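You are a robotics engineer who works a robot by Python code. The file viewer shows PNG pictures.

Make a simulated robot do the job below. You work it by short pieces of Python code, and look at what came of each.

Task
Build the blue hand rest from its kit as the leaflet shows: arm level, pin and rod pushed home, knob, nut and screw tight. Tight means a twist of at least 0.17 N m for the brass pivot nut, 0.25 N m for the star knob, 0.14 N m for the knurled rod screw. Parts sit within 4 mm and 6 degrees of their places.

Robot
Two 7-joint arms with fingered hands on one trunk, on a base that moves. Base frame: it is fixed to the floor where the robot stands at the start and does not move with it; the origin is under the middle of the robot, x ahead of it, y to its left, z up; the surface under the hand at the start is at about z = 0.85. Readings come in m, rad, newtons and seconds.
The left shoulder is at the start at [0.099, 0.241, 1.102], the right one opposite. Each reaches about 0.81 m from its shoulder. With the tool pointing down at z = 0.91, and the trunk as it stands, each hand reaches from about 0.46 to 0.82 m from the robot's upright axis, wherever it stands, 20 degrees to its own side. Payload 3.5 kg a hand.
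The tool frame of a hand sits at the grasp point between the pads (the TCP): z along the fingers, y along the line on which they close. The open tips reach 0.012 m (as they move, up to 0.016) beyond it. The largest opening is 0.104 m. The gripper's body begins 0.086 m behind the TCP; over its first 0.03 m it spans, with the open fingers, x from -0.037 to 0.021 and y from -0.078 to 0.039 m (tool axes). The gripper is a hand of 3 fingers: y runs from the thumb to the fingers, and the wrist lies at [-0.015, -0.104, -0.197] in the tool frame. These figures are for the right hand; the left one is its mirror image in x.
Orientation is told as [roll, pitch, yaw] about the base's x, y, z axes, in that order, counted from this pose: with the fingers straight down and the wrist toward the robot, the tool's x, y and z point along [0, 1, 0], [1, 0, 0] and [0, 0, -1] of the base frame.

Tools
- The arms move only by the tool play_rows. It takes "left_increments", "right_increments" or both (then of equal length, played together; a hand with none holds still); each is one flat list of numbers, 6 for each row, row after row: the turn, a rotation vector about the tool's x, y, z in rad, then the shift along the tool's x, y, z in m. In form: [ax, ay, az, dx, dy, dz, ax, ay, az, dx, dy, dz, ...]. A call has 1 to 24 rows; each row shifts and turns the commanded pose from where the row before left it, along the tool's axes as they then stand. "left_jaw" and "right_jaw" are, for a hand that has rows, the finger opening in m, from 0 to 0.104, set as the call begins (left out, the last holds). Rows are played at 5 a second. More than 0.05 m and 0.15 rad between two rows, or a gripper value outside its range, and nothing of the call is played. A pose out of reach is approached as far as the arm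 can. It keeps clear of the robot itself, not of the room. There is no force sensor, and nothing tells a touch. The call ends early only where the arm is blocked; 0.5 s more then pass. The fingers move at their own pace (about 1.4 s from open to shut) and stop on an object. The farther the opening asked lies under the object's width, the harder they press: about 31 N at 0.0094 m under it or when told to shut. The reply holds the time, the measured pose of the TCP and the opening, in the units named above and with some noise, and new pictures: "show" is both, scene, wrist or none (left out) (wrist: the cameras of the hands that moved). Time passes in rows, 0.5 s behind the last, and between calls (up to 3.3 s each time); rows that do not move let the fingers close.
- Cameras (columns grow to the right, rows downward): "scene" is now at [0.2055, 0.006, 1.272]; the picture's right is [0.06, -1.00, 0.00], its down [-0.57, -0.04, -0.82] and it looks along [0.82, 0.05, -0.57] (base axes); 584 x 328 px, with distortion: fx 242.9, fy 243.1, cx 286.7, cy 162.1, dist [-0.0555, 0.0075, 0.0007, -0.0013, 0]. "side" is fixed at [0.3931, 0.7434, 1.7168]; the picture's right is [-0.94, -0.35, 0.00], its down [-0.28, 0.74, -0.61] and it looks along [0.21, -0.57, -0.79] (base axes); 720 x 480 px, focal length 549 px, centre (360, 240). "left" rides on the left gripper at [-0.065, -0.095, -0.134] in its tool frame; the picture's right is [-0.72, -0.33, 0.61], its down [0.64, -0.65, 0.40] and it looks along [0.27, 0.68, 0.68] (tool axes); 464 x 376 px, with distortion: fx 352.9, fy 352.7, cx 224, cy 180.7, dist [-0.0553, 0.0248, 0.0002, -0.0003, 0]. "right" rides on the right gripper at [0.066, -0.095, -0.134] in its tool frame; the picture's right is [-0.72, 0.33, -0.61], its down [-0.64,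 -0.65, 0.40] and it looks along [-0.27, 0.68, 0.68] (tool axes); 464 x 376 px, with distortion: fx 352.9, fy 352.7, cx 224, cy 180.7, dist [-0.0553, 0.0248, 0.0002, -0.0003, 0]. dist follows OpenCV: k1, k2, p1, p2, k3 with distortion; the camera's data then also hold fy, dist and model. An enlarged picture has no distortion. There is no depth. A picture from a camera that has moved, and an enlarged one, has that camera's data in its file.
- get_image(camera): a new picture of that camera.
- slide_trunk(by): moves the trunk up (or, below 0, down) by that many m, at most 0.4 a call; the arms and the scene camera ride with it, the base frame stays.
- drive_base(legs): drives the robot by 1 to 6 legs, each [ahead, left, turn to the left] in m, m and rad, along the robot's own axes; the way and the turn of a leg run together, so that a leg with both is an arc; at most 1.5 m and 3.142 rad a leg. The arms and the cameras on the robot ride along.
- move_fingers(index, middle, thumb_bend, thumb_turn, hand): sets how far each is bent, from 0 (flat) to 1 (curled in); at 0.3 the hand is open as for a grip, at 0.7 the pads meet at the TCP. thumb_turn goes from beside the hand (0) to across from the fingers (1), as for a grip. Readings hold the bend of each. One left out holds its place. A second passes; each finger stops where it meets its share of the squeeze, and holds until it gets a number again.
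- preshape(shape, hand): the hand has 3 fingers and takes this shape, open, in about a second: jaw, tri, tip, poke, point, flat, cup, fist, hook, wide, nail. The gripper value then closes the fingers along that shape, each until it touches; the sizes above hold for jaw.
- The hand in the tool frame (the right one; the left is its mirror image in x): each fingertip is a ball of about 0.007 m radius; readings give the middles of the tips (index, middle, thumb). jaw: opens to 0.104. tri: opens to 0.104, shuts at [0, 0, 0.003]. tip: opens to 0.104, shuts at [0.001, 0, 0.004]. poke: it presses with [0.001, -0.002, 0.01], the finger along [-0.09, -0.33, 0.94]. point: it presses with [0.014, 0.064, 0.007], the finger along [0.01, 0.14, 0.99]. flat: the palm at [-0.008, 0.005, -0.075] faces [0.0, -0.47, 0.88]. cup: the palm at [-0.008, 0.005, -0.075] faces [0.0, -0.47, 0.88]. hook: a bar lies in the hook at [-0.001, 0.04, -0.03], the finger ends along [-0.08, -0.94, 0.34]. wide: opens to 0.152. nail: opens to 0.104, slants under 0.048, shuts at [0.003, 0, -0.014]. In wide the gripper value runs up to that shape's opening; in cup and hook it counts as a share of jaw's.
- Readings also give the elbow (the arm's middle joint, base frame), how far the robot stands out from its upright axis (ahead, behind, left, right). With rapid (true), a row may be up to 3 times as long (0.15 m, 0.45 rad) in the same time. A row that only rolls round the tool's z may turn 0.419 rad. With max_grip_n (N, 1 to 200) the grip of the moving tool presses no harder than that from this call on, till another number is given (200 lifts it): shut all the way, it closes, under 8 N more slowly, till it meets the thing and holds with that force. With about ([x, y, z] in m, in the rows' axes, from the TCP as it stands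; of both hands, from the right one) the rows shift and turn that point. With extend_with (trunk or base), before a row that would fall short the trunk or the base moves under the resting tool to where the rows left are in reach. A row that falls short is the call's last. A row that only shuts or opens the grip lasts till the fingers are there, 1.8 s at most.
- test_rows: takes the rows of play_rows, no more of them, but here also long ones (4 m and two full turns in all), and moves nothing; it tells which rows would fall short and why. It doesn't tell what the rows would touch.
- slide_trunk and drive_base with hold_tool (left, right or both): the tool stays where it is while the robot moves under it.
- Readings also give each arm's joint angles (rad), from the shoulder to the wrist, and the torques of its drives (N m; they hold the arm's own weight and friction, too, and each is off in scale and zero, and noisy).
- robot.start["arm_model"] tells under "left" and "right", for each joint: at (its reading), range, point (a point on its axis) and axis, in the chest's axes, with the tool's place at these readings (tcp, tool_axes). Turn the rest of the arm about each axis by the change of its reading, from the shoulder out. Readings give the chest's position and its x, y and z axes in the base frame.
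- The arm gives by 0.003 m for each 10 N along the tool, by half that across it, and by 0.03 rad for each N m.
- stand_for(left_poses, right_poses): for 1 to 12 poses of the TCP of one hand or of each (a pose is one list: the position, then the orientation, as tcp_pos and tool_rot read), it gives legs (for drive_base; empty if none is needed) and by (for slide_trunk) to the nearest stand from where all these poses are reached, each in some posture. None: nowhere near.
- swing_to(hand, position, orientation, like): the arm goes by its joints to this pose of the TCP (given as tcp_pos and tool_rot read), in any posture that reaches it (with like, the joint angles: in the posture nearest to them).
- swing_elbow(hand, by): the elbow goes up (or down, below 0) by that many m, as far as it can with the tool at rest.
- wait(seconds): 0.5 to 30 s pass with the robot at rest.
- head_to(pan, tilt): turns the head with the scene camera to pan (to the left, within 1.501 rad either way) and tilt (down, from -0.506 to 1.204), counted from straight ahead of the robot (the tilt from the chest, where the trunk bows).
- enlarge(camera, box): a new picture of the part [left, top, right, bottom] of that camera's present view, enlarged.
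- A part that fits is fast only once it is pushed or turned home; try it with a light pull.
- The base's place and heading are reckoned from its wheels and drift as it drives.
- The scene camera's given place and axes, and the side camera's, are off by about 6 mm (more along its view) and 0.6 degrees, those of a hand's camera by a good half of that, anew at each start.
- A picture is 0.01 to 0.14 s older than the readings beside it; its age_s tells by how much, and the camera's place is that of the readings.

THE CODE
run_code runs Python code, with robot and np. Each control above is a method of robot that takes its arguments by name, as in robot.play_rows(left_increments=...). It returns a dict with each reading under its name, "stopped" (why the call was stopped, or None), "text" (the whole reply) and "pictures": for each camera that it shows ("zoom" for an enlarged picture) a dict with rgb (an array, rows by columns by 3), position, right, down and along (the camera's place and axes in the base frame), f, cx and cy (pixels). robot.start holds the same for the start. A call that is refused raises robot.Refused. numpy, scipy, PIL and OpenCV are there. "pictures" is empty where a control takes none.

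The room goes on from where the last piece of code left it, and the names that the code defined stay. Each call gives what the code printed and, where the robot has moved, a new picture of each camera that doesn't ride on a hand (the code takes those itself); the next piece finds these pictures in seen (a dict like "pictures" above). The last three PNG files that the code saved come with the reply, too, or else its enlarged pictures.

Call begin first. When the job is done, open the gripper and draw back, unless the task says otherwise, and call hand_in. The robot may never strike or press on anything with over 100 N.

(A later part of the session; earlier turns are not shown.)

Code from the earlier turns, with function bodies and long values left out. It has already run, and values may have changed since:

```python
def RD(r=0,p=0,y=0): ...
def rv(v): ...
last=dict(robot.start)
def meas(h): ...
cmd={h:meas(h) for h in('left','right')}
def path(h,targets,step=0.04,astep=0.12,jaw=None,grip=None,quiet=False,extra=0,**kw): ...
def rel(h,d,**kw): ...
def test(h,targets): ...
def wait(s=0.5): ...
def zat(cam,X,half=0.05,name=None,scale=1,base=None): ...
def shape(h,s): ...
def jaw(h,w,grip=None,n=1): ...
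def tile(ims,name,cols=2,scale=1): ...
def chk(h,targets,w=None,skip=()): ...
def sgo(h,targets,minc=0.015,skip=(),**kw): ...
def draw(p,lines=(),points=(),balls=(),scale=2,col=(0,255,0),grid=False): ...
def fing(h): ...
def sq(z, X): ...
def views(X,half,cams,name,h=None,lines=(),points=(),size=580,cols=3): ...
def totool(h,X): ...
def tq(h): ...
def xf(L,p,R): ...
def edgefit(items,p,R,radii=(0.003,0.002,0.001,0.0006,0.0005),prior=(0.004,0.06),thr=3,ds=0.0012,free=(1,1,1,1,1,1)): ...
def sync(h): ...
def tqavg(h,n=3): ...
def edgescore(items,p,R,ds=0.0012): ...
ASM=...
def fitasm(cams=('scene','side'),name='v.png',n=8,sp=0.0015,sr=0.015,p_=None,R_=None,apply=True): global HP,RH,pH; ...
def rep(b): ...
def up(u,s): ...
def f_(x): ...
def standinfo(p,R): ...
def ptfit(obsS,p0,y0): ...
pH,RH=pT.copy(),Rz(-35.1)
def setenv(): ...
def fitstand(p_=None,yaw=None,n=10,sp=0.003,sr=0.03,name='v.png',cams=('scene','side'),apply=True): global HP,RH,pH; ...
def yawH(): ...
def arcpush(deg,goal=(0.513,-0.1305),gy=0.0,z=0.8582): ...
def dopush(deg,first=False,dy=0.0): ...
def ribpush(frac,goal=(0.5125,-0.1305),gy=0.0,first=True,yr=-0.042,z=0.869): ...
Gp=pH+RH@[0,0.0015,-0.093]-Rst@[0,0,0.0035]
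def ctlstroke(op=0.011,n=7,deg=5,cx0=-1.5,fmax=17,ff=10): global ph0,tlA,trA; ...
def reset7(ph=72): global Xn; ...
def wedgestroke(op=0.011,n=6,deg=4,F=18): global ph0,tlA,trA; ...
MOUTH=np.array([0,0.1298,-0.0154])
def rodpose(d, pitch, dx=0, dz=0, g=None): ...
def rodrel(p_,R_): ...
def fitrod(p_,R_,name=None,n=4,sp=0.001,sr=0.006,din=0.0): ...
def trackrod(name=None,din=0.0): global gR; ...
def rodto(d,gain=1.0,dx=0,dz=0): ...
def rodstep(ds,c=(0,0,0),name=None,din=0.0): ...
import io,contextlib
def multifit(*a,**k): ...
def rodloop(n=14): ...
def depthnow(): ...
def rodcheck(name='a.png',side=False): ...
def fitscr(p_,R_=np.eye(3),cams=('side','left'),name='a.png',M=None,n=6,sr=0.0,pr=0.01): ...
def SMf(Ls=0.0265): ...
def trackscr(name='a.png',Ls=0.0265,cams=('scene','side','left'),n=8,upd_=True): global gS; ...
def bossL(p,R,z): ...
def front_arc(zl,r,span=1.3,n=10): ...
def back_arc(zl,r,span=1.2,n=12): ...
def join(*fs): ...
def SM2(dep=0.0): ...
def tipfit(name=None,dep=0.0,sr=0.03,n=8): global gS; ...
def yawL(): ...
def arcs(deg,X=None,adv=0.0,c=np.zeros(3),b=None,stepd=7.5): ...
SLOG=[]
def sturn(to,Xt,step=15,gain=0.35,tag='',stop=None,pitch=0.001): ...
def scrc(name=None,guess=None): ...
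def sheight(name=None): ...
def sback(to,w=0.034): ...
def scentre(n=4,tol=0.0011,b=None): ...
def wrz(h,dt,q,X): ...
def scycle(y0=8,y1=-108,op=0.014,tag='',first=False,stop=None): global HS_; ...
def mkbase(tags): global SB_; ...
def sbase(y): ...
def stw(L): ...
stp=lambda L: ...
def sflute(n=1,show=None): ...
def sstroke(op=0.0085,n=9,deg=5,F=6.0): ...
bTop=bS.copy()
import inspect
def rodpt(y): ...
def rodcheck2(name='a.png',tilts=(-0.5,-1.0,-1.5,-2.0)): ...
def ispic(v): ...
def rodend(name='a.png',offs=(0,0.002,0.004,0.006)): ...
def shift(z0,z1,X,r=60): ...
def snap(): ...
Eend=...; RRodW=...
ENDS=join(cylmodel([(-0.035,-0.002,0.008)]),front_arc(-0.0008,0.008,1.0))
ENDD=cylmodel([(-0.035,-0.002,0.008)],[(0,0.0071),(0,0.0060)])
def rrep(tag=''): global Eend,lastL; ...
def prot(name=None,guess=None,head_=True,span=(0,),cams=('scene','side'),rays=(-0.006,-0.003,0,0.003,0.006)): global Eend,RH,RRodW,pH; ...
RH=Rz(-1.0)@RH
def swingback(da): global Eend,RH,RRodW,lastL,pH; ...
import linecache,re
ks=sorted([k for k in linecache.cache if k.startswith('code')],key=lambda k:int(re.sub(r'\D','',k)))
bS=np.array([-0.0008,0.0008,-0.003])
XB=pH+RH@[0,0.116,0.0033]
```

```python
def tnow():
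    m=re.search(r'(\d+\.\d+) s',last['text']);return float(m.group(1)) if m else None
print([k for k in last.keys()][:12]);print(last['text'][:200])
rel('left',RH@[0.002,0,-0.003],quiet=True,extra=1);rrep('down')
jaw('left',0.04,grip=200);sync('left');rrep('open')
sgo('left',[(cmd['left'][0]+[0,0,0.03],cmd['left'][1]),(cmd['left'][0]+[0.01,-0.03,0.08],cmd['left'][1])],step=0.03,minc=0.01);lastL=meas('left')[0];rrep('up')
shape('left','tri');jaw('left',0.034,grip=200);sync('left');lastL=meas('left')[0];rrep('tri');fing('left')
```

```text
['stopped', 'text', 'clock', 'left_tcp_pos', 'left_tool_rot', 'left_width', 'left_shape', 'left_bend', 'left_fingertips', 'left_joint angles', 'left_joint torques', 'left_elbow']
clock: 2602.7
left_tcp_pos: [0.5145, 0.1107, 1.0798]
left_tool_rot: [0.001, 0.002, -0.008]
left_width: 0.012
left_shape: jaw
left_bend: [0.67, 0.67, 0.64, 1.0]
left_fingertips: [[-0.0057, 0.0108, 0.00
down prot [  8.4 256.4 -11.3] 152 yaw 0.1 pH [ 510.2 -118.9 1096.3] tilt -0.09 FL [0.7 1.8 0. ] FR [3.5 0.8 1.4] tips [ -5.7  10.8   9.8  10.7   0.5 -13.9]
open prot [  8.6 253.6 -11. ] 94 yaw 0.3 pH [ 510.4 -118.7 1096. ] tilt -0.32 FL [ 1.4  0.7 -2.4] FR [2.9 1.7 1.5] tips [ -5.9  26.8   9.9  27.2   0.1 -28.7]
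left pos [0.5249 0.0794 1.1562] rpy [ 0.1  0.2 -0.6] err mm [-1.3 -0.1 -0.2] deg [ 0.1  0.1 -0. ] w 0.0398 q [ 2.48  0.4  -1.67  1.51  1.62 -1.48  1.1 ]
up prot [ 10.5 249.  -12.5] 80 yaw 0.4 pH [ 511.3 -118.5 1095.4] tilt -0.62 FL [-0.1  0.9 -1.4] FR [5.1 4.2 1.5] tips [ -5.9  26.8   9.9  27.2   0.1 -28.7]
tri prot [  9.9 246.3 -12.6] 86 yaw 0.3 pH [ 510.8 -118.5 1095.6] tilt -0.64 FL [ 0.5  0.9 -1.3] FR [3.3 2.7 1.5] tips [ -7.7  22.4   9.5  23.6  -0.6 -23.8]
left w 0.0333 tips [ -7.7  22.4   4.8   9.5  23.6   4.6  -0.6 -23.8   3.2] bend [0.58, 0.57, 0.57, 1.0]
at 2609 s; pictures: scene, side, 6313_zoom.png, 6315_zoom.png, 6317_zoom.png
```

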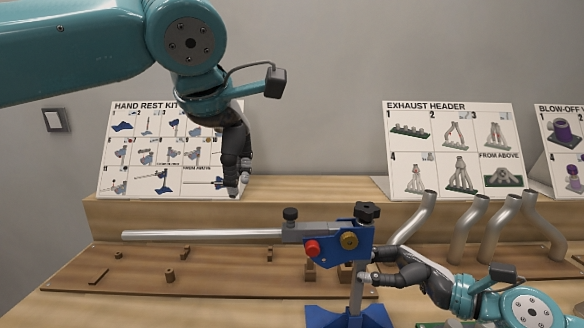

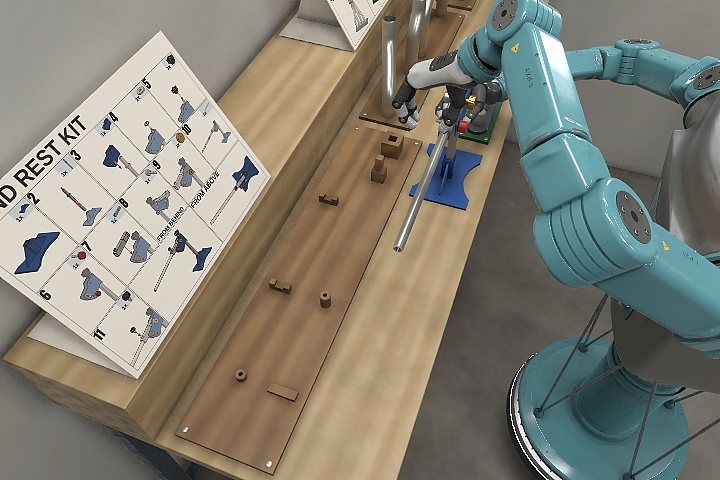

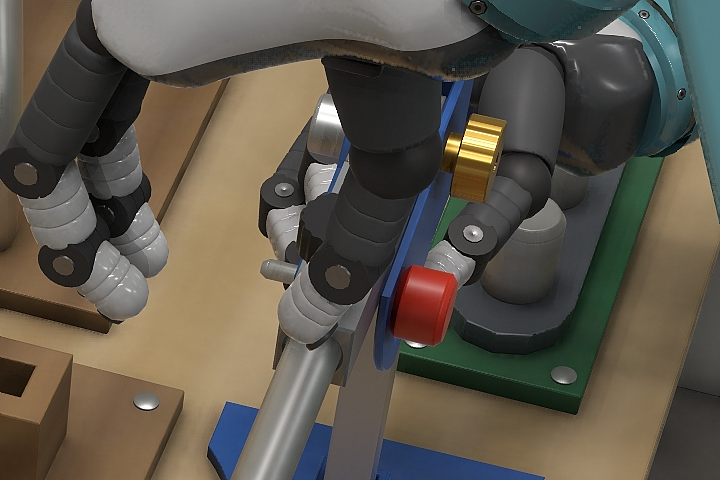

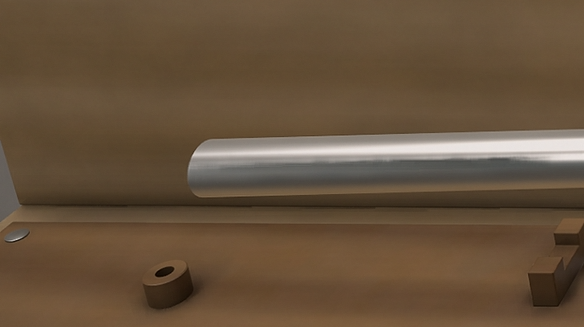

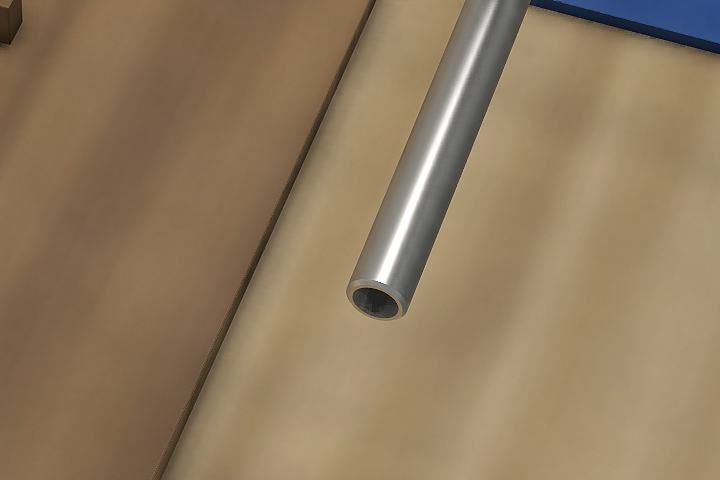

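```python
def protg(name=None,ys=(0.257,0.262),xs=(-0.005,0,0.005),zs=(-0.009,-0.004),head_=True):
    global Eend,RRodW
    if head_:
        with contextlib.redirect_stdout(io.StringIO()): fitasm(name=None,n=5,sr=0.02)
    M=pH+RH@MOUTH;E=M+RH@[0,np.mean(ys),np.mean(zs)];d=(E-M)/np.linalg.norm(E-M);RRodW=rv(np.cross(RRodW[:,2],d))@RRodW
    it=[(zat('scene',E-d*0.012,0.03),ENDS),(zat('side',E-d*0.012,0.03),ENDD)];out=[]
    for x in xs:
      for y in ys:
        for z_ in zs:
            p,R,q=edgefit(it,M+RH@[x,y,z_],RRodW,radii=(0.003,0.002,0.001,0.0005),prior=(0.01,0.01),free=(1,1,1,0,0,0));out.append((edgescore(it,p,R),p))
    out.sort(key=lambda o:-o[0]);Eend=out[0][1]
    if name: tile([draw(sq(z,Eend),xf(M_(Eend,RRodW,z),Eend,RRodW),scale=500/z['rgb'].shape[0]) for z,M_ in it],name,2)
    return last['clock'],((Eend-M)@RH*1000).round(1),[round(o[0]) for o in out[:3]],round(float(np.degrees(np.arctan2(-RH[0,1],RH[1,1]))),1),round(float(np.degrees(RH[2,1])),2)
fitasm(n=12,sr=0.03,name='b.png')
print(protg('a.png',head_=False))
```

```text
head [ 0.5109 -0.1185  1.0955] [-0.61 -0.28  0.35] (619, 0.17)
(2609.2, array([  0.9, 257.1,  -7. ]), [152, 152, 152], 0.4, -0.61)
at 2609 s; pictures: b.png, a.png
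```

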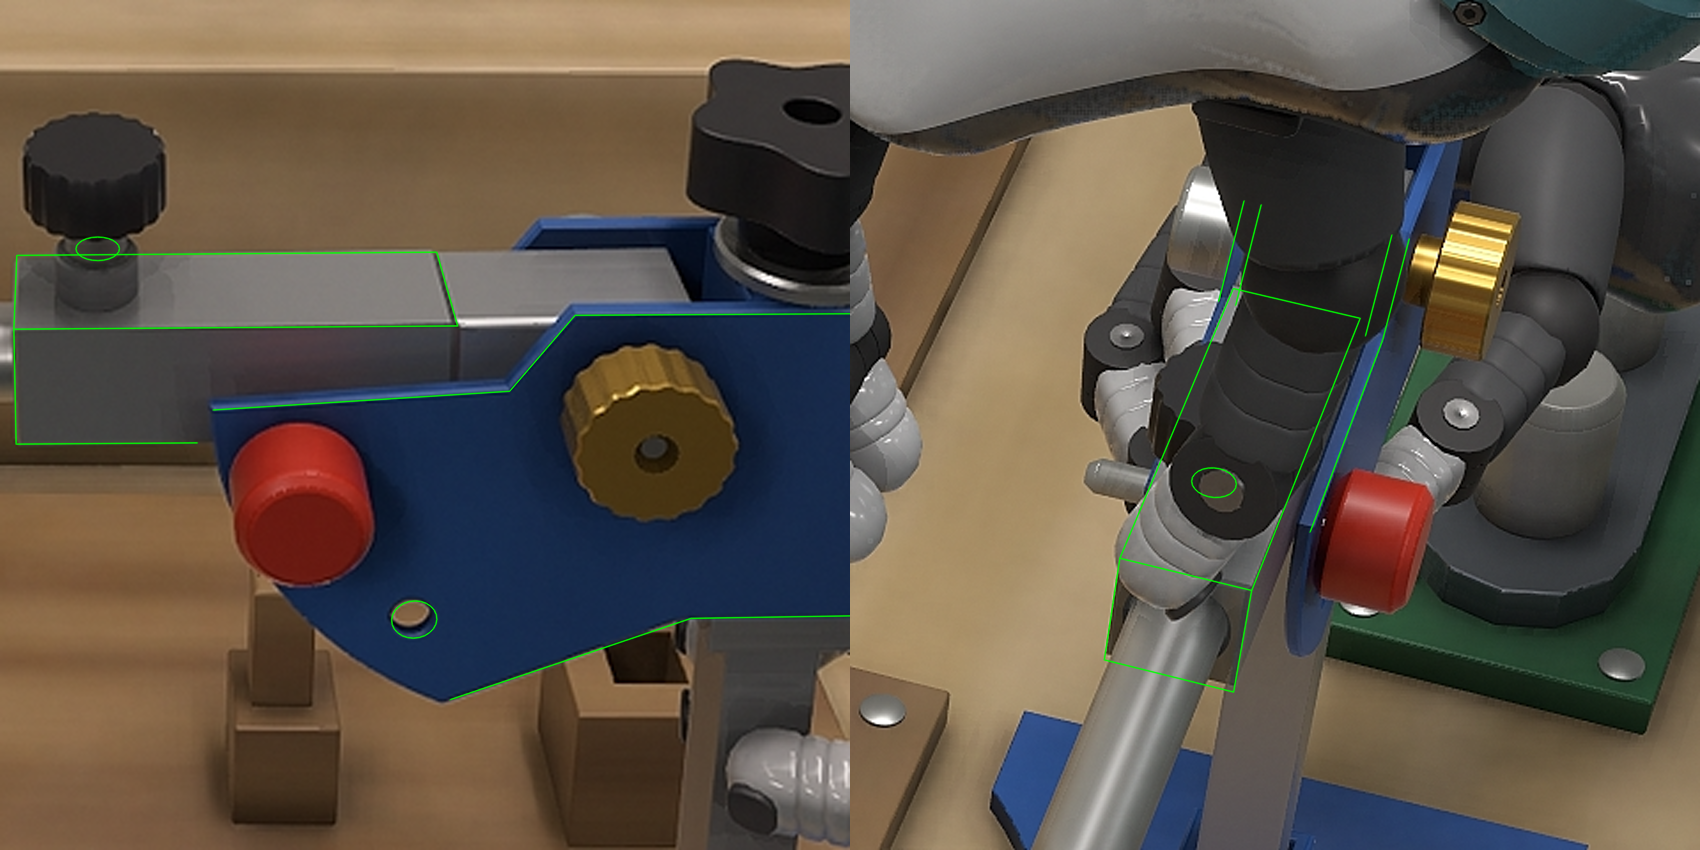

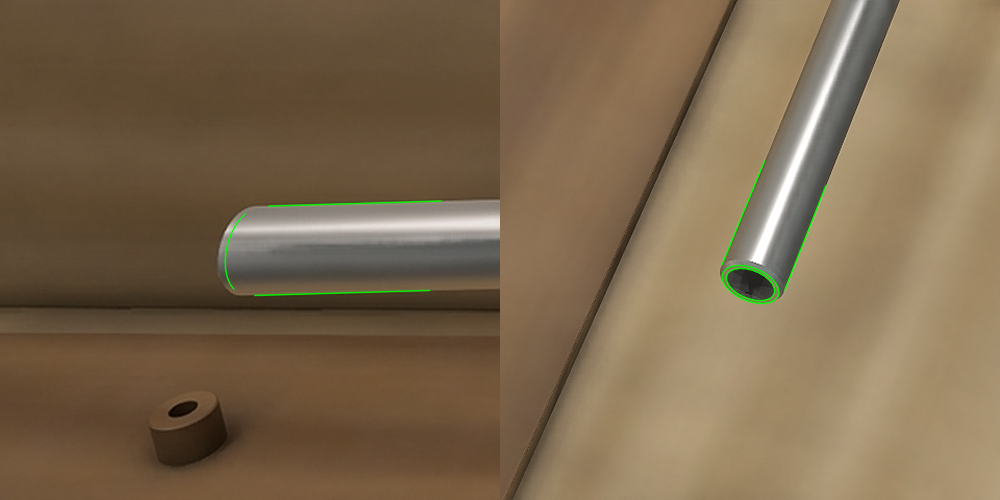

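```python
for k in range(4):
    wait(10);print(last['clock'],prot(span=(0,0.002),rays=(0,)), 'tilt %.2f'%np.degrees(RH[2,1]))
print(protg('a.png'))
```

```text
2619.4 (array([  0.4, 257.2,  -7.3]), 153, 0.5) tilt -0.63
2629.6 (array([  0.3, 257.3,  -7.5]), 151, 0.8) tilt -0.51
2641.6 (array([ -0.1, 257.2,  -7.5]), 151, 0.7) tilt -0.53
2651.6 (array([  0.1, 257.3,  -7.7]), 151, 0.8) tilt -0.49
(2651.6, array([  0. , 257.3,  -7.6]), [151, 151, 151], 0.8, -0.51)
at 2652 s; pictures: scene, side, a.png
```

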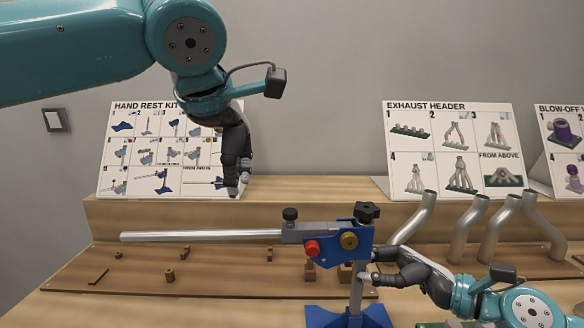

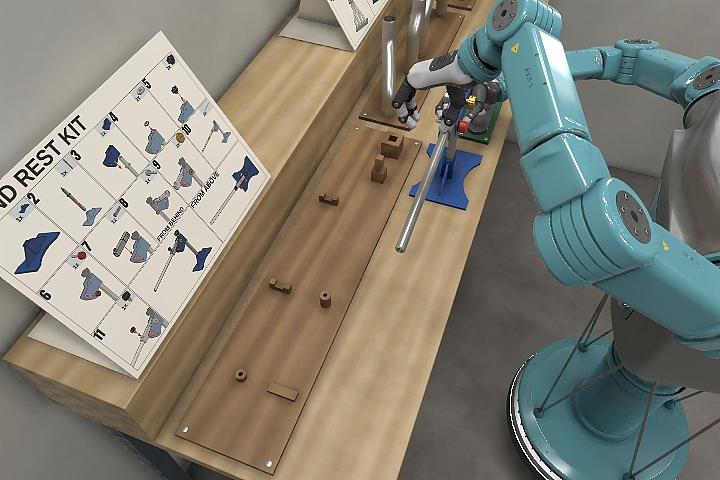

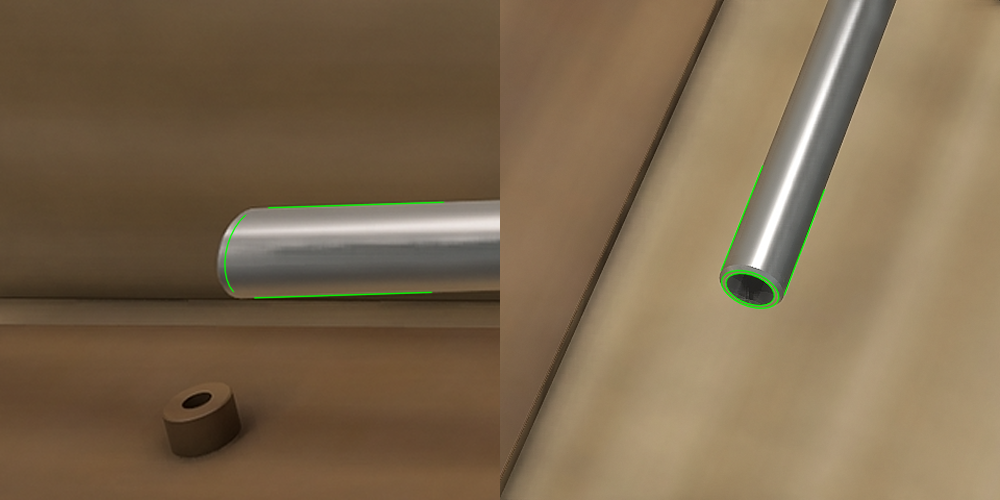

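```python
for t in ('c9','c10','c11','c12','c13'):
    print(t,[(round(L['yaw']),round(float(stw(L)[3]),2),round(L['fl'][2,0]*1000,1)) for L in SLOG if L['tag']==t])
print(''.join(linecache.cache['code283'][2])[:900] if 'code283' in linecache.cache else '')
setenv();AZ=RH[:,2].copy();XB=pH+RH@[0,0.116,0.0033];HS_=0.0188;Gp=meas('right')[0]
def spose(a_,up=0.0):
    Rt=RH@RD(0,0,a_);return (XB+AZ*(HS_+up)-Rt@bS,Rt)
tg=[spose(-35,0.04),spose(-35,0.015)]
print(chk('left',tg),test('left',tg+[spose(-35),spose(0),spose(25)])[:300])
```

```text
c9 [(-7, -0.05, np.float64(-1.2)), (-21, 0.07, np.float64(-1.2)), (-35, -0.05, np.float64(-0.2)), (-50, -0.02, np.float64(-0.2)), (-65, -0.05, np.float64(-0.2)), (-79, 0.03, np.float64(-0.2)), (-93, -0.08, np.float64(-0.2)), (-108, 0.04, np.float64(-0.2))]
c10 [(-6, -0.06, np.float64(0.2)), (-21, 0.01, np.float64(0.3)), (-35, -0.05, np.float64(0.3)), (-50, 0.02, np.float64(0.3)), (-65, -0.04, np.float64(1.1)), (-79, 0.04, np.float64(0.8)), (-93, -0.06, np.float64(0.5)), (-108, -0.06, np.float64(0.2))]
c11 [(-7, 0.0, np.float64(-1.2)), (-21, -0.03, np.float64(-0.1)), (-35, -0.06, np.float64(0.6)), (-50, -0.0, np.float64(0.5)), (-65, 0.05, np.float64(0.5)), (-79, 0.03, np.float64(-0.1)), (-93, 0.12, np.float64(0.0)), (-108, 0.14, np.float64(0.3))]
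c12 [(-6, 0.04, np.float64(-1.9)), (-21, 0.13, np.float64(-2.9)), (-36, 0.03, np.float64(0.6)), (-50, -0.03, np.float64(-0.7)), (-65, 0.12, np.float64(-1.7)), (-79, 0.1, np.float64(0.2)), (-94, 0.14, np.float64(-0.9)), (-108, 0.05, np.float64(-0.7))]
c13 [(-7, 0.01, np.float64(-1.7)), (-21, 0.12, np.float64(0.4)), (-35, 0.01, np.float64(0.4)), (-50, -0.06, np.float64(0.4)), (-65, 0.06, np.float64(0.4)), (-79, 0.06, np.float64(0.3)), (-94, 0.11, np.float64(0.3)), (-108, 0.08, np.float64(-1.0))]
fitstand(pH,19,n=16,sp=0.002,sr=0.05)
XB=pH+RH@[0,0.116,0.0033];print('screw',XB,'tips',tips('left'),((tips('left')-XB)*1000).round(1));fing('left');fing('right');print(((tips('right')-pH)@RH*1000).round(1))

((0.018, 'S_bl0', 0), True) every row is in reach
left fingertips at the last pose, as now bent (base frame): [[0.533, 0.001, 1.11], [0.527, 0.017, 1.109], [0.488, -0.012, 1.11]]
at 2652 s; pictures: scene, side
```

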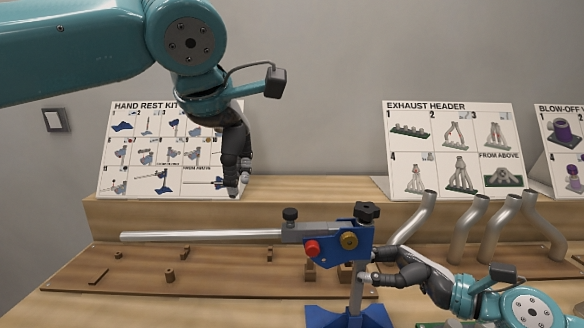

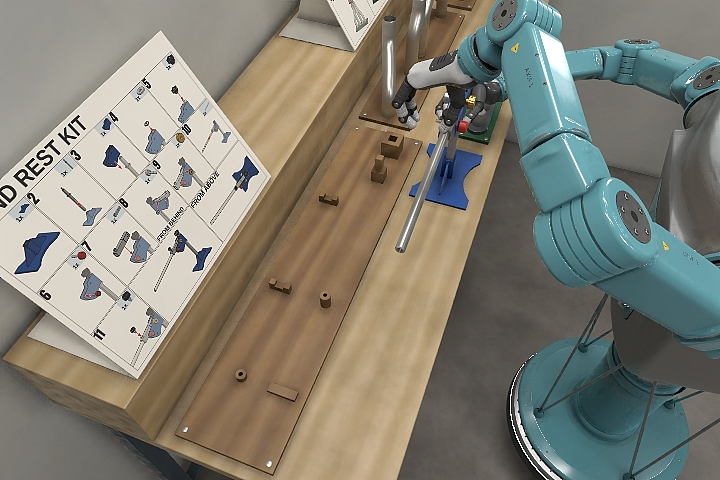

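```python
ok=sgo('left',[spose(-35,0.04),spose(-35,0.016)],step=0.03,astep=0.14,extra=1)
if ok:
    X=scrc('a.png');print('screw vs expected',((X-XB-AZ*HS_)@RH*1000).round(1),'in tool',(totool('left',X)*1000).round(1))
    e=totool('left',X)-bS;rel('left',meas('left')[1]@np.array([e[0],e[1],0]),quiet=True,extra=1)
    for i in range(2): rel('left',-AZ*0.008,quiet=True,extra=1)
    scentre(n=4,tol=0.0012)
    print(sflute()[1:],sflute()[1:]);fing('left')
    Z=views(XB+AZ*0.012,0.03,['scene','side','left'],'v.png',h='left')
```

```text
left pos [ 0.5094 -0.0004  1.1296] rpy [ -0.3  -0.5 -34. ] err mm [0.  0.7 0.2] deg [ 0.  -0.1  0.3] w 0.0339 q [ 2.32  0.34 -1.53  1.5   1.68 -1.27  0.65]
screw vs expected [ 0.3 -0.4 -0. ] in tool [-1.5  1.7 13.2]
centre [2.6 0.4 1.1] [-0.4 -1.  -0.2]  yaw -35
(19.5, 0.31) (19.5, 0.31)
left w 0.0339 tips [ -7.7  22.4   4.8   9.2  24.5   4.3  -0.6 -23.8   3.2] bend [0.58, 0.57, 0.57, 1.0]
at 2657 s; pictures: scene, side, a.png, v.png
```

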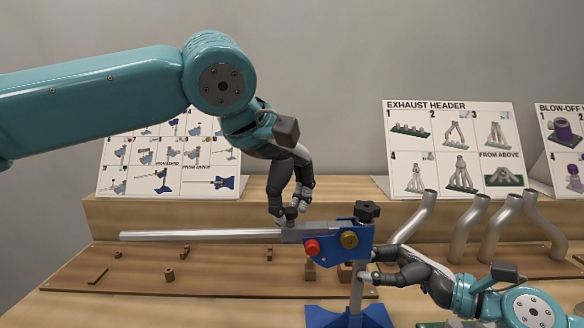

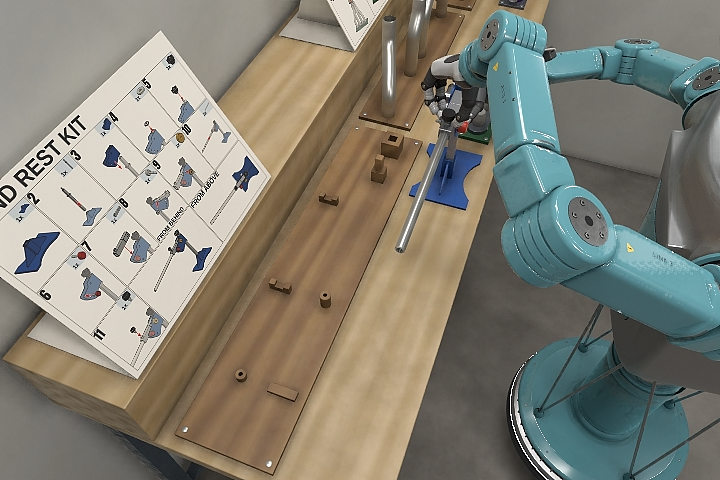

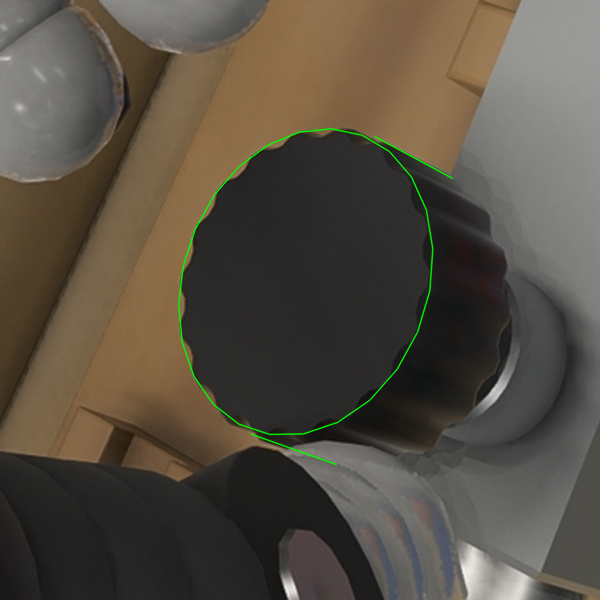

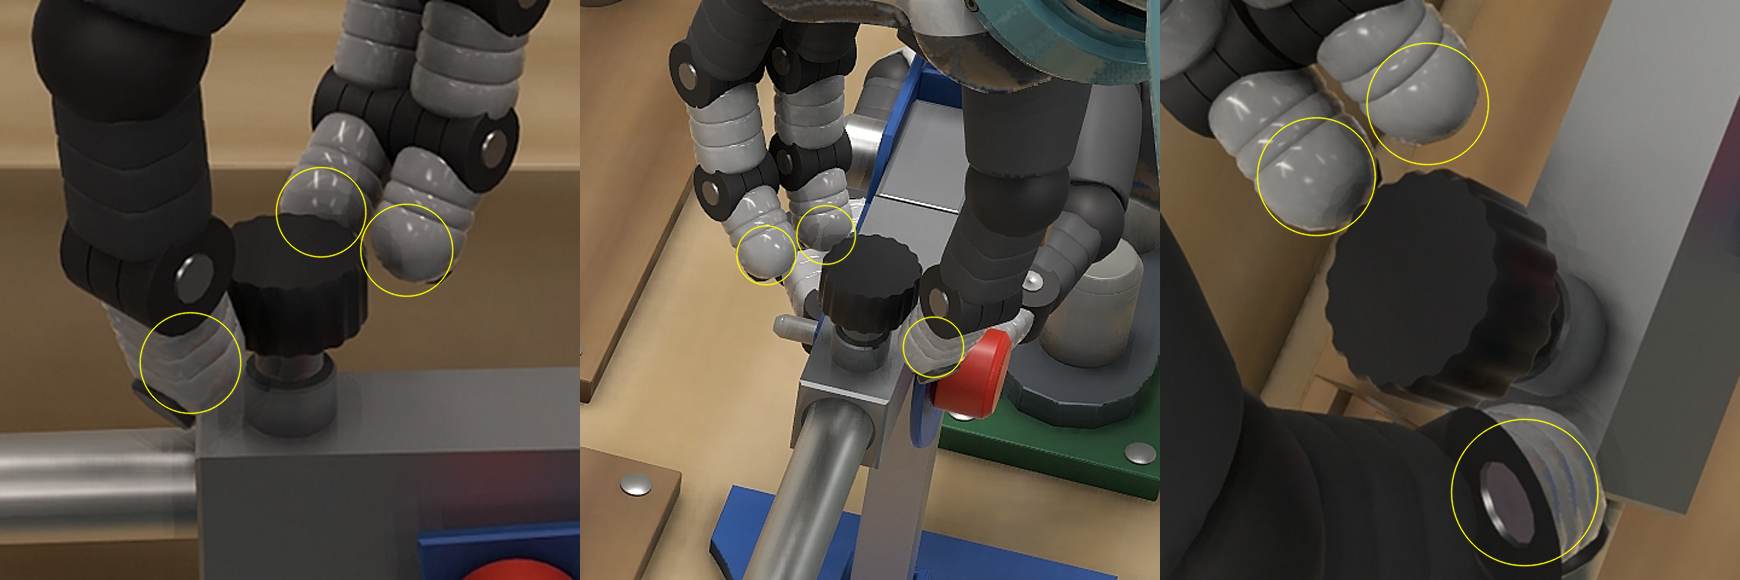

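```python
SS={}
def sprep(sg):
    path('left',arcs(1.5*sg),quiet=True,extra=1);y0=yawL();SS.update(t0=tqavg('left',3)-sbase(y0),tr0=tqavg('right',1),log=[])
def srp():
    Xs=XB+AZ*0.014
    w=wrz('left',tq('left')-sbase(yawL())-SS['t0'],last['left_joint angles'],Xs);f=np.array(last['left_fingertips'])*1000
    wr_=wrz('right',tq('right')-SS['tr0'],last['right_joint angles'],Gp);X,ang,amp=sflute();c_=totool('left',X)*1000;cx=0.45*(f[1,1]-f[0,1])+0.9
    print('%.0f'%yawL(),'twist %.2f'%w[3],'F',w[:3].round(1),'R',wr_[:3].round(1),'tips',f[:,:2].ravel().round(1),'cx %.1f'%cx,'c',c_.round(1),'X',((X-XB-AZ*HS_)@RH*1000).round(1)[:2],'screw',ang,amp)
    SS['log'].append((yawL(),w,f,ang));return w,f,cx,c_,ang
def sstep(deg,Fb,w,op=None):
    # Fb: wanted side force along the tool's x
    tx=RH.T@meas('left')[1][:,0];want=Fb*tx
    c=RH@np.array([np.clip((want[0]-w[0])*0.0003,-0.001,0.001),np.clip((want[1]-w[1])*0.0004,-0.0015,0.0015),np.clip(-0.0002*(w[2]+1.0),-0.0005,0.0005)])
    path('left',arcs(deg,c=c),astep=0.149,quiet=True,jaw=op)
    return srp()
def sbad(w,f,cx): return abs(f[2,0])>4.5 or f[2,1]>-11 or cx>4.5 or cx<-4.5 or abs(w[0])>6 or abs(w[1])>10 or abs(w[2])>7
sprep(+1)
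jaw('left',0.013,grip=200);w,f,cx,c_,ang=srp()
for i in range(7):
    if sbad(w,f,cx): print('stop');break
    w,f,cx,c_,ang=sstep(4,np.clip(-w[3]*15,0,3),w,op=0.009 if i==1 else None)
```

```text
-33 twist -0.01 F [ 0.1 -1.4 -0.8] R [ 0.4 -0.5  0.1] tips [ -8.5  12.2   7.6   9.4   0.2 -16.6] cx -0.4 c [-2.9  1.  -3.1] X [ 1.1 -1. ] screw 19.8 0.31
-30 twist -0.00 F [0.2 0.1 0. ] R [ 1.6  1.6 -0.5] tips [ -8.5  12.2   9.5  10.8   1.4 -17.8] cx 0.3 c [-2.8 -0.8 -3.2] X [-0.1  0.1] screw 0.2 0.29
-25 twist -0.07 F [ 0.3 -0.  -0.3] R [-0.5  0.1  0.2] tips [-10.   12.2   8.9  10.    1.5 -17. ] cx -0.1 c [-2.6  1.5 -2.9] X [ 1.9 -0.8] screw 19.6 0.29
-21 twist -0.13 F [ 0.5  0.2 -1.5] R [-0.1  0.1  0.5] tips [ -9.2  12.1   9.5  10.    2.3 -17.3] cx -0.0 c [-3.3  0.  -2.9] X [ 0.2 -0.6] screw 18.8 0.29
-18 twist -0.16 F [ 0.9  0.6 -2.8] R [-0.7 -0.4  0.4] tips [ -9.2  12.1   8.3  11.2   2.  -17.8] cx 0.5 c [-1.6  0.3 -2.9] X [ 1.4 -0.7] screw 18.0 0.29
-14 twist -0.23 F [ 1.3  2.1 -1. ] R [0.7 0.9 0. ] tips [ -9.2  12.1   8.4  11.    2.  -17.8] cx 0.4 c [-1.3 -0.2 -2.6] X [ 0.6 -0.3] screw 18.5 0.3
-10 twist -0.17 F [ 0.6  2.5 -0.7] R [-1.2 -0.3  0.1] tips [-10.1  11.6   8.4  11.    1.  -16.9] cx 0.6 c [-2.9 -0.9 -2.3] X [0.6 0.5] screw 18.8 0.3
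-6 twist -0.15 F [ 0.6 -1.3 -0.1] R [-0.7  0.2  0.1] tips [ -8.8  13.    8.1   8.2  -0.7 -17.2] cx -1.3 c [-3.2 -0.4 -2.3] X [0.7 0.3] screw 18.7 0.31
at 2667 s; pictures: scene, side, 6440_zoom.png, 6443_zoom.png, 6445_zoom.png
```

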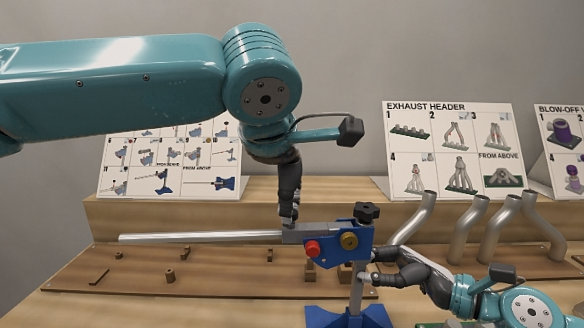

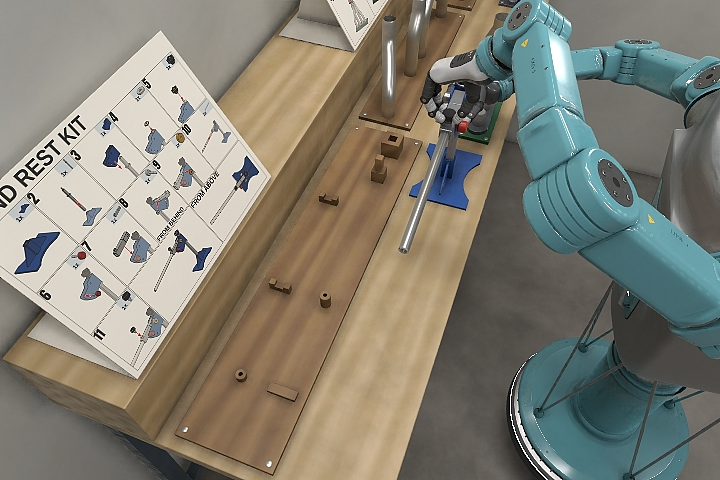

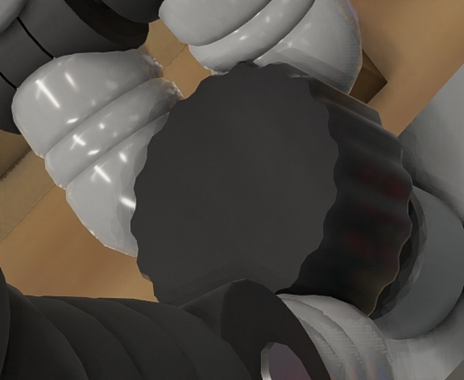

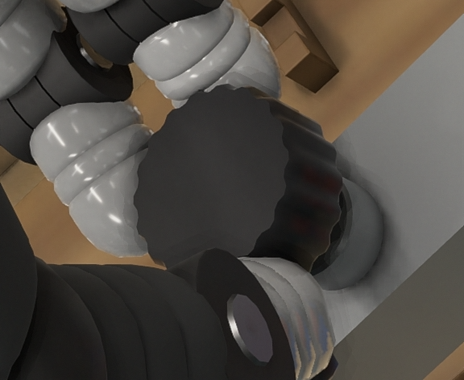

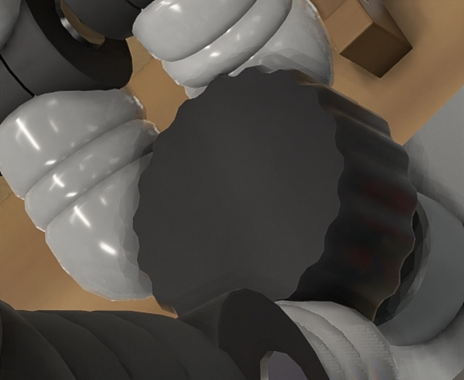

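```python
jaw('left',0.004,grip=200);w,f,cx,c_,ang=srp()
for i in range(6):
    if sbad(w,f,cx): print('stop');break
    w,f,cx,c_,ang=sstep(4,np.clip(3+1.5*cx,0,5),w)
```

```text
-5 twist 0.07 F [ 0.5 -8.7 -3.8] R [-0.5  3.1  0.8] tips [ -7.1  16.9  10.   -2.6  -4.4 -12.7] cx -7.9 c [-10.   -2.2  -1.2] X [-2.  -2.6] screw nan 0
stop
at 2667 s; pictures: scene, side, 6449_zoom.png, 6451_zoom.png
```

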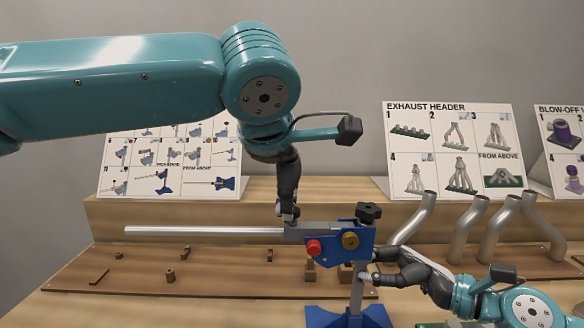

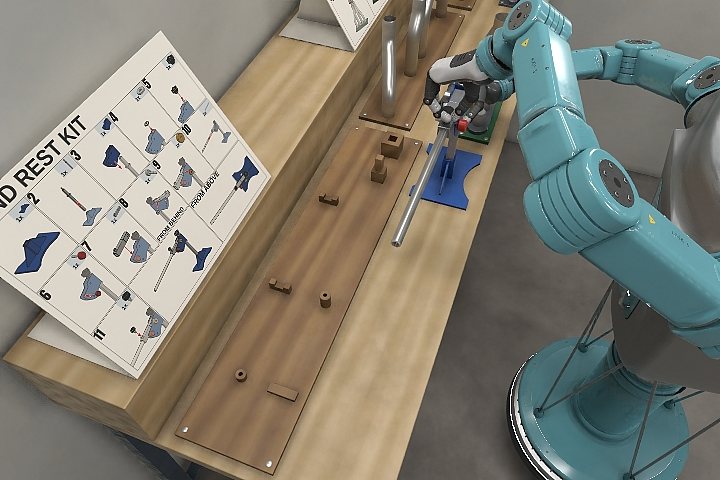

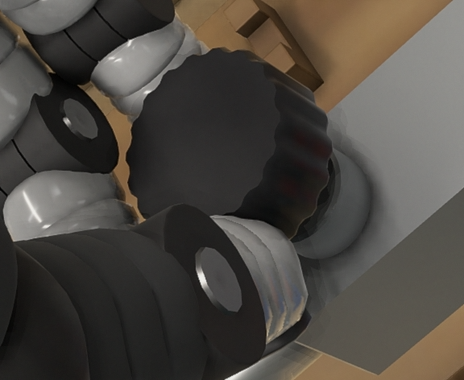

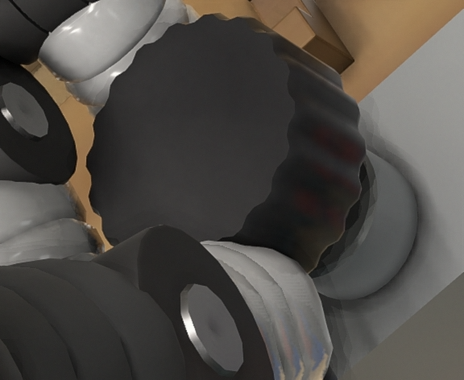

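```python
jaw('left',0.016,grip=200);fing('left')
jaw('left',0.036,grip=200);wait(0.5);sync('left');fing('left');fing('right')
print(protg('a.png'));print(pH)
AZ=RH[:,2].copy();XB=pH+RH@[0,0.116,0.0033];print(sflute()[1:],(totool('left',scrc())*1000).round(1))
Z=views(XB+AZ*0.012,0.03,['scene','side','left'],'v.png',h='left')
```

```text
left w 0.0184 tips [ -7.9  17.1   4.4   8.6  12.2   2.8   0.  -17.7   2.8] bend [0.62, 0.67, 0.62, 1.0]
left w 0.0358 tips [ -8.9  24.9   4.1   8.1  23.5   3.7   0.3 -25.5   3.9] bend [0.56, 0.57, 0.56, 1.0]
right w 0.0101 tips [  6.9  11.6   3.5 -11.6  13.5   3.7  -0.1 -13.5   3.6] bend [0.66, 0.65, 0.66, 1.0]
(2670.7, array([  0. , 257.5,  -6.8]), [150, 150, 150], 0.7, -0.66)
[ 0.5112 -0.1184  1.0954]
(19.9, 0.3) [-2.   0.8 -2.2]
at 2671 s; pictures: scene, side, a.png, v.png
```

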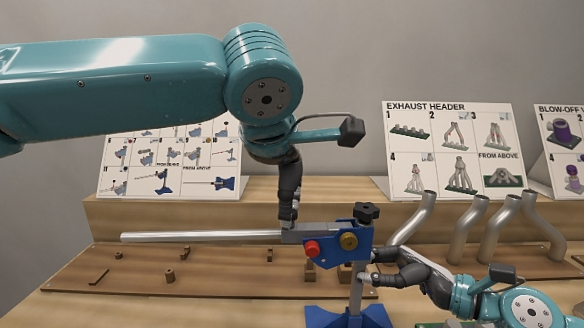

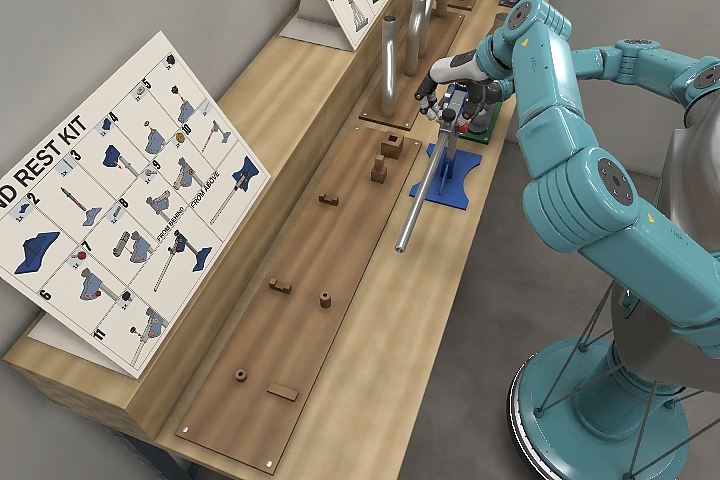

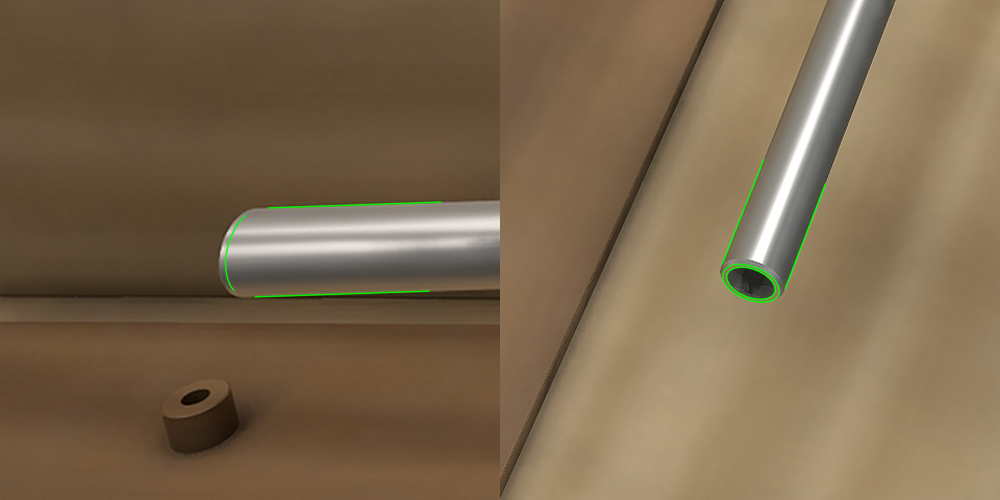

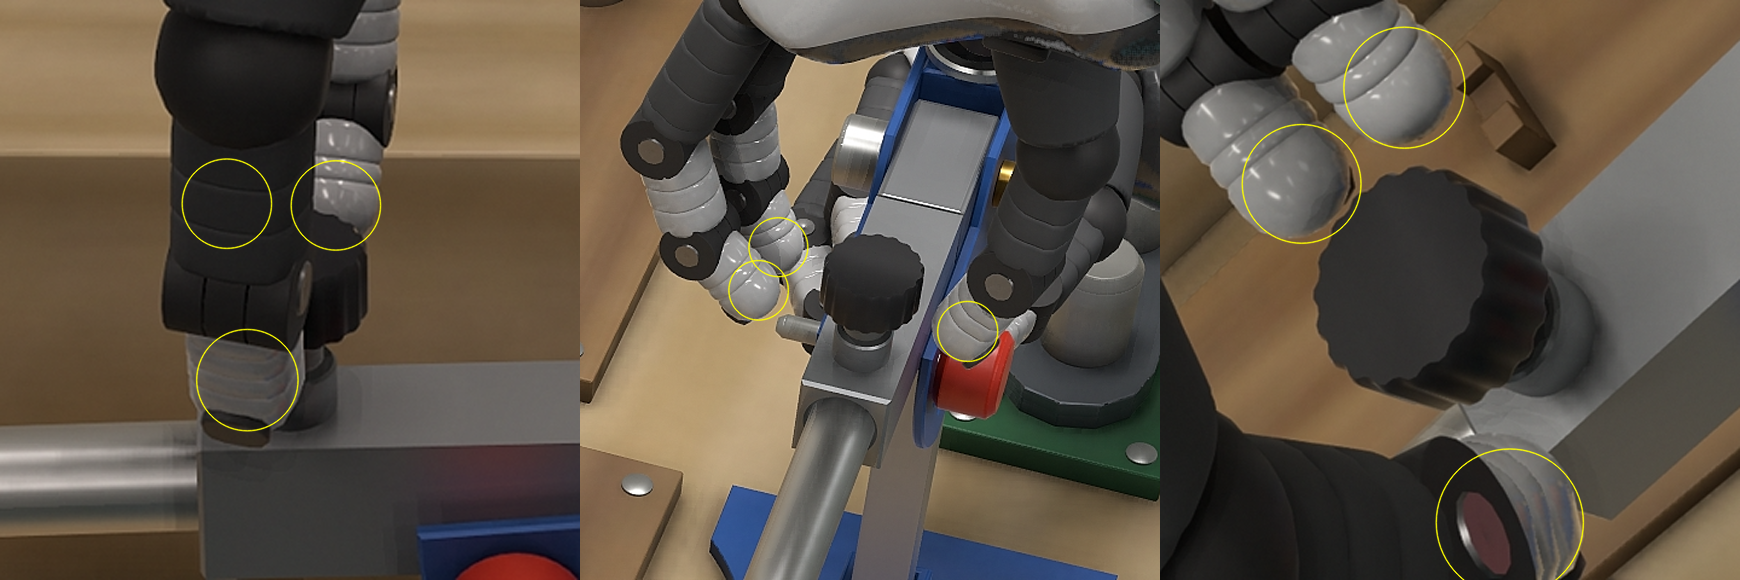

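```python
bS=np.array([0.0008,0.0008,-0.003]);bTop=bS.copy()
sback(-30);scentre(n=5,tol=0.001)
sprep(+1)
jaw('left',0.013,grip=200);w,f,cx,c_,ang=srp()
def sbad2(w,f,cx): return abs(f[2,0])>4.5 or f[2,1]>-11 or cx>4.5 or cx<-2.0 or abs(w[0])>6 or abs(w[1])>10 or abs(w[2])>7
for i in range(9):
    if sbad2(w,f,cx): print('stop');break
    w,f,cx,c_,ang=sstep(4,-np.clip(3-2*cx,0,6),w,op={1:0.009,3:0.0055}.get(i))
    a_=[L[3] for L in SS['log'][-2:]]
    if i>3 and all(5<x<15 for x in a_): print('it turns');break
```

```text
centre [ 0.2 -0.8 -0.9] [ 0.8  1.2 -0.5] [-0.4 -1.5 -0.2] [-0.4  0.2  0.5]  yaw -30
-29 twist 0.03 F [ 0.2 -0.   0.9] R [-0.2 -0.1  0.1] tips [ -8.   13.9   9.1  13.4  -0.2 -16.3] cx 0.7 c [ 2.1  2.  -4. ] X [1.8 0.4] screw 19.8 0.31
-24 twist 0.03 F [ 0.5 -1.1  0.1] R [0.5 0.1 0. ] tips [ -8.8  14.5   9.1  13.4   1.1 -16. ] cx 0.4 c [ 1.4  3.3 -3.2] X [ 1.2 -1.3] screw 19.0 0.3
-21 twist 0.02 F [ 0.1 -0.5 -0.3] R [-0.3 -0.7  0. ] tips [ -9.   12.5   9.   13.1   2.  -15.5] cx 1.2 c [ 2.8  3.2 -3.5] X [1.1 0.2] screw 17.8 0.3
-17 twist -0.00 F [ 0.6 -0.2 -0.1] R [-1.8 -1.2 -0.1] tips [ -9.   12.5   9.   13.1   2.  -15.6] cx 1.2 c [ 1.6  4.1 -3.5] X [ 1.9 -0.7] screw 18.2 0.29
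-13 twist -0.05 F [ 0.5 -0.2 -0.1] R [ 0.8  1.  -0.2] tips [ -9.   12.5  14.7   8.4   1.8 -13.9] cx -0.9 c [-0.9  2.3 -3.4] X [ 1.9 -1.8] screw 4.7 0.23
-9 twist -0.13 F [ 0.6 -3.6 -1.5] R [0.4 3.6 0.3] tips [-10.   12.7  11.2  10.9   1.5 -15.9] cx 0.1 c [ 0.2  4.  -3.9] X [ 1.5 -1.9] screw 18.7 0.29
-5 twist -0.11 F [ 0.6 -4.2 -1.4] R [-1.3  1.7  0.8] tips [-11.5  11.7   8.8  10.4   0.7 -15. ] cx 0.3 c [ 0.1  4.  -3.6] X [ 1.1 -1.4] screw 18.8 0.31
-1 twist -0.25 F [ 1.9 -2.9 -1.9] R [-0.8  2.3  1.1] tips [ -9.8  12.2   9.7  11.3   2.2 -14.5] cx 0.5 c [-0.1  2.3 -2.8] X [ 0.2 -1.1] screw 18.0 0.28
3 twist -0.13 F [ 2.9 -2.4 -1.5] R [-2.6 -0.6  0.8] tips [ -8.9  12.7   9.7  11.3   2.2 -14.5] cx 0.3 c [-0.3  1.9 -2.6] X [-0.7 -0.8] screw 13.1 0.27
7 twist -0.21 F [ 1.8 -3.5 -2.1] R [-1.4  1.   0.8] tips [ -7.7  13.4   8.9  11.2   0.8 -16.2] cx -0.1 c [-2.   2.2 -3.1] X [-2.3 -1.7] screw 10.7 0.26
it turns
at 2687 s; pictures: scene, side, 6539_zoom.png, 6542_zoom.png, 6544_zoom.png
```

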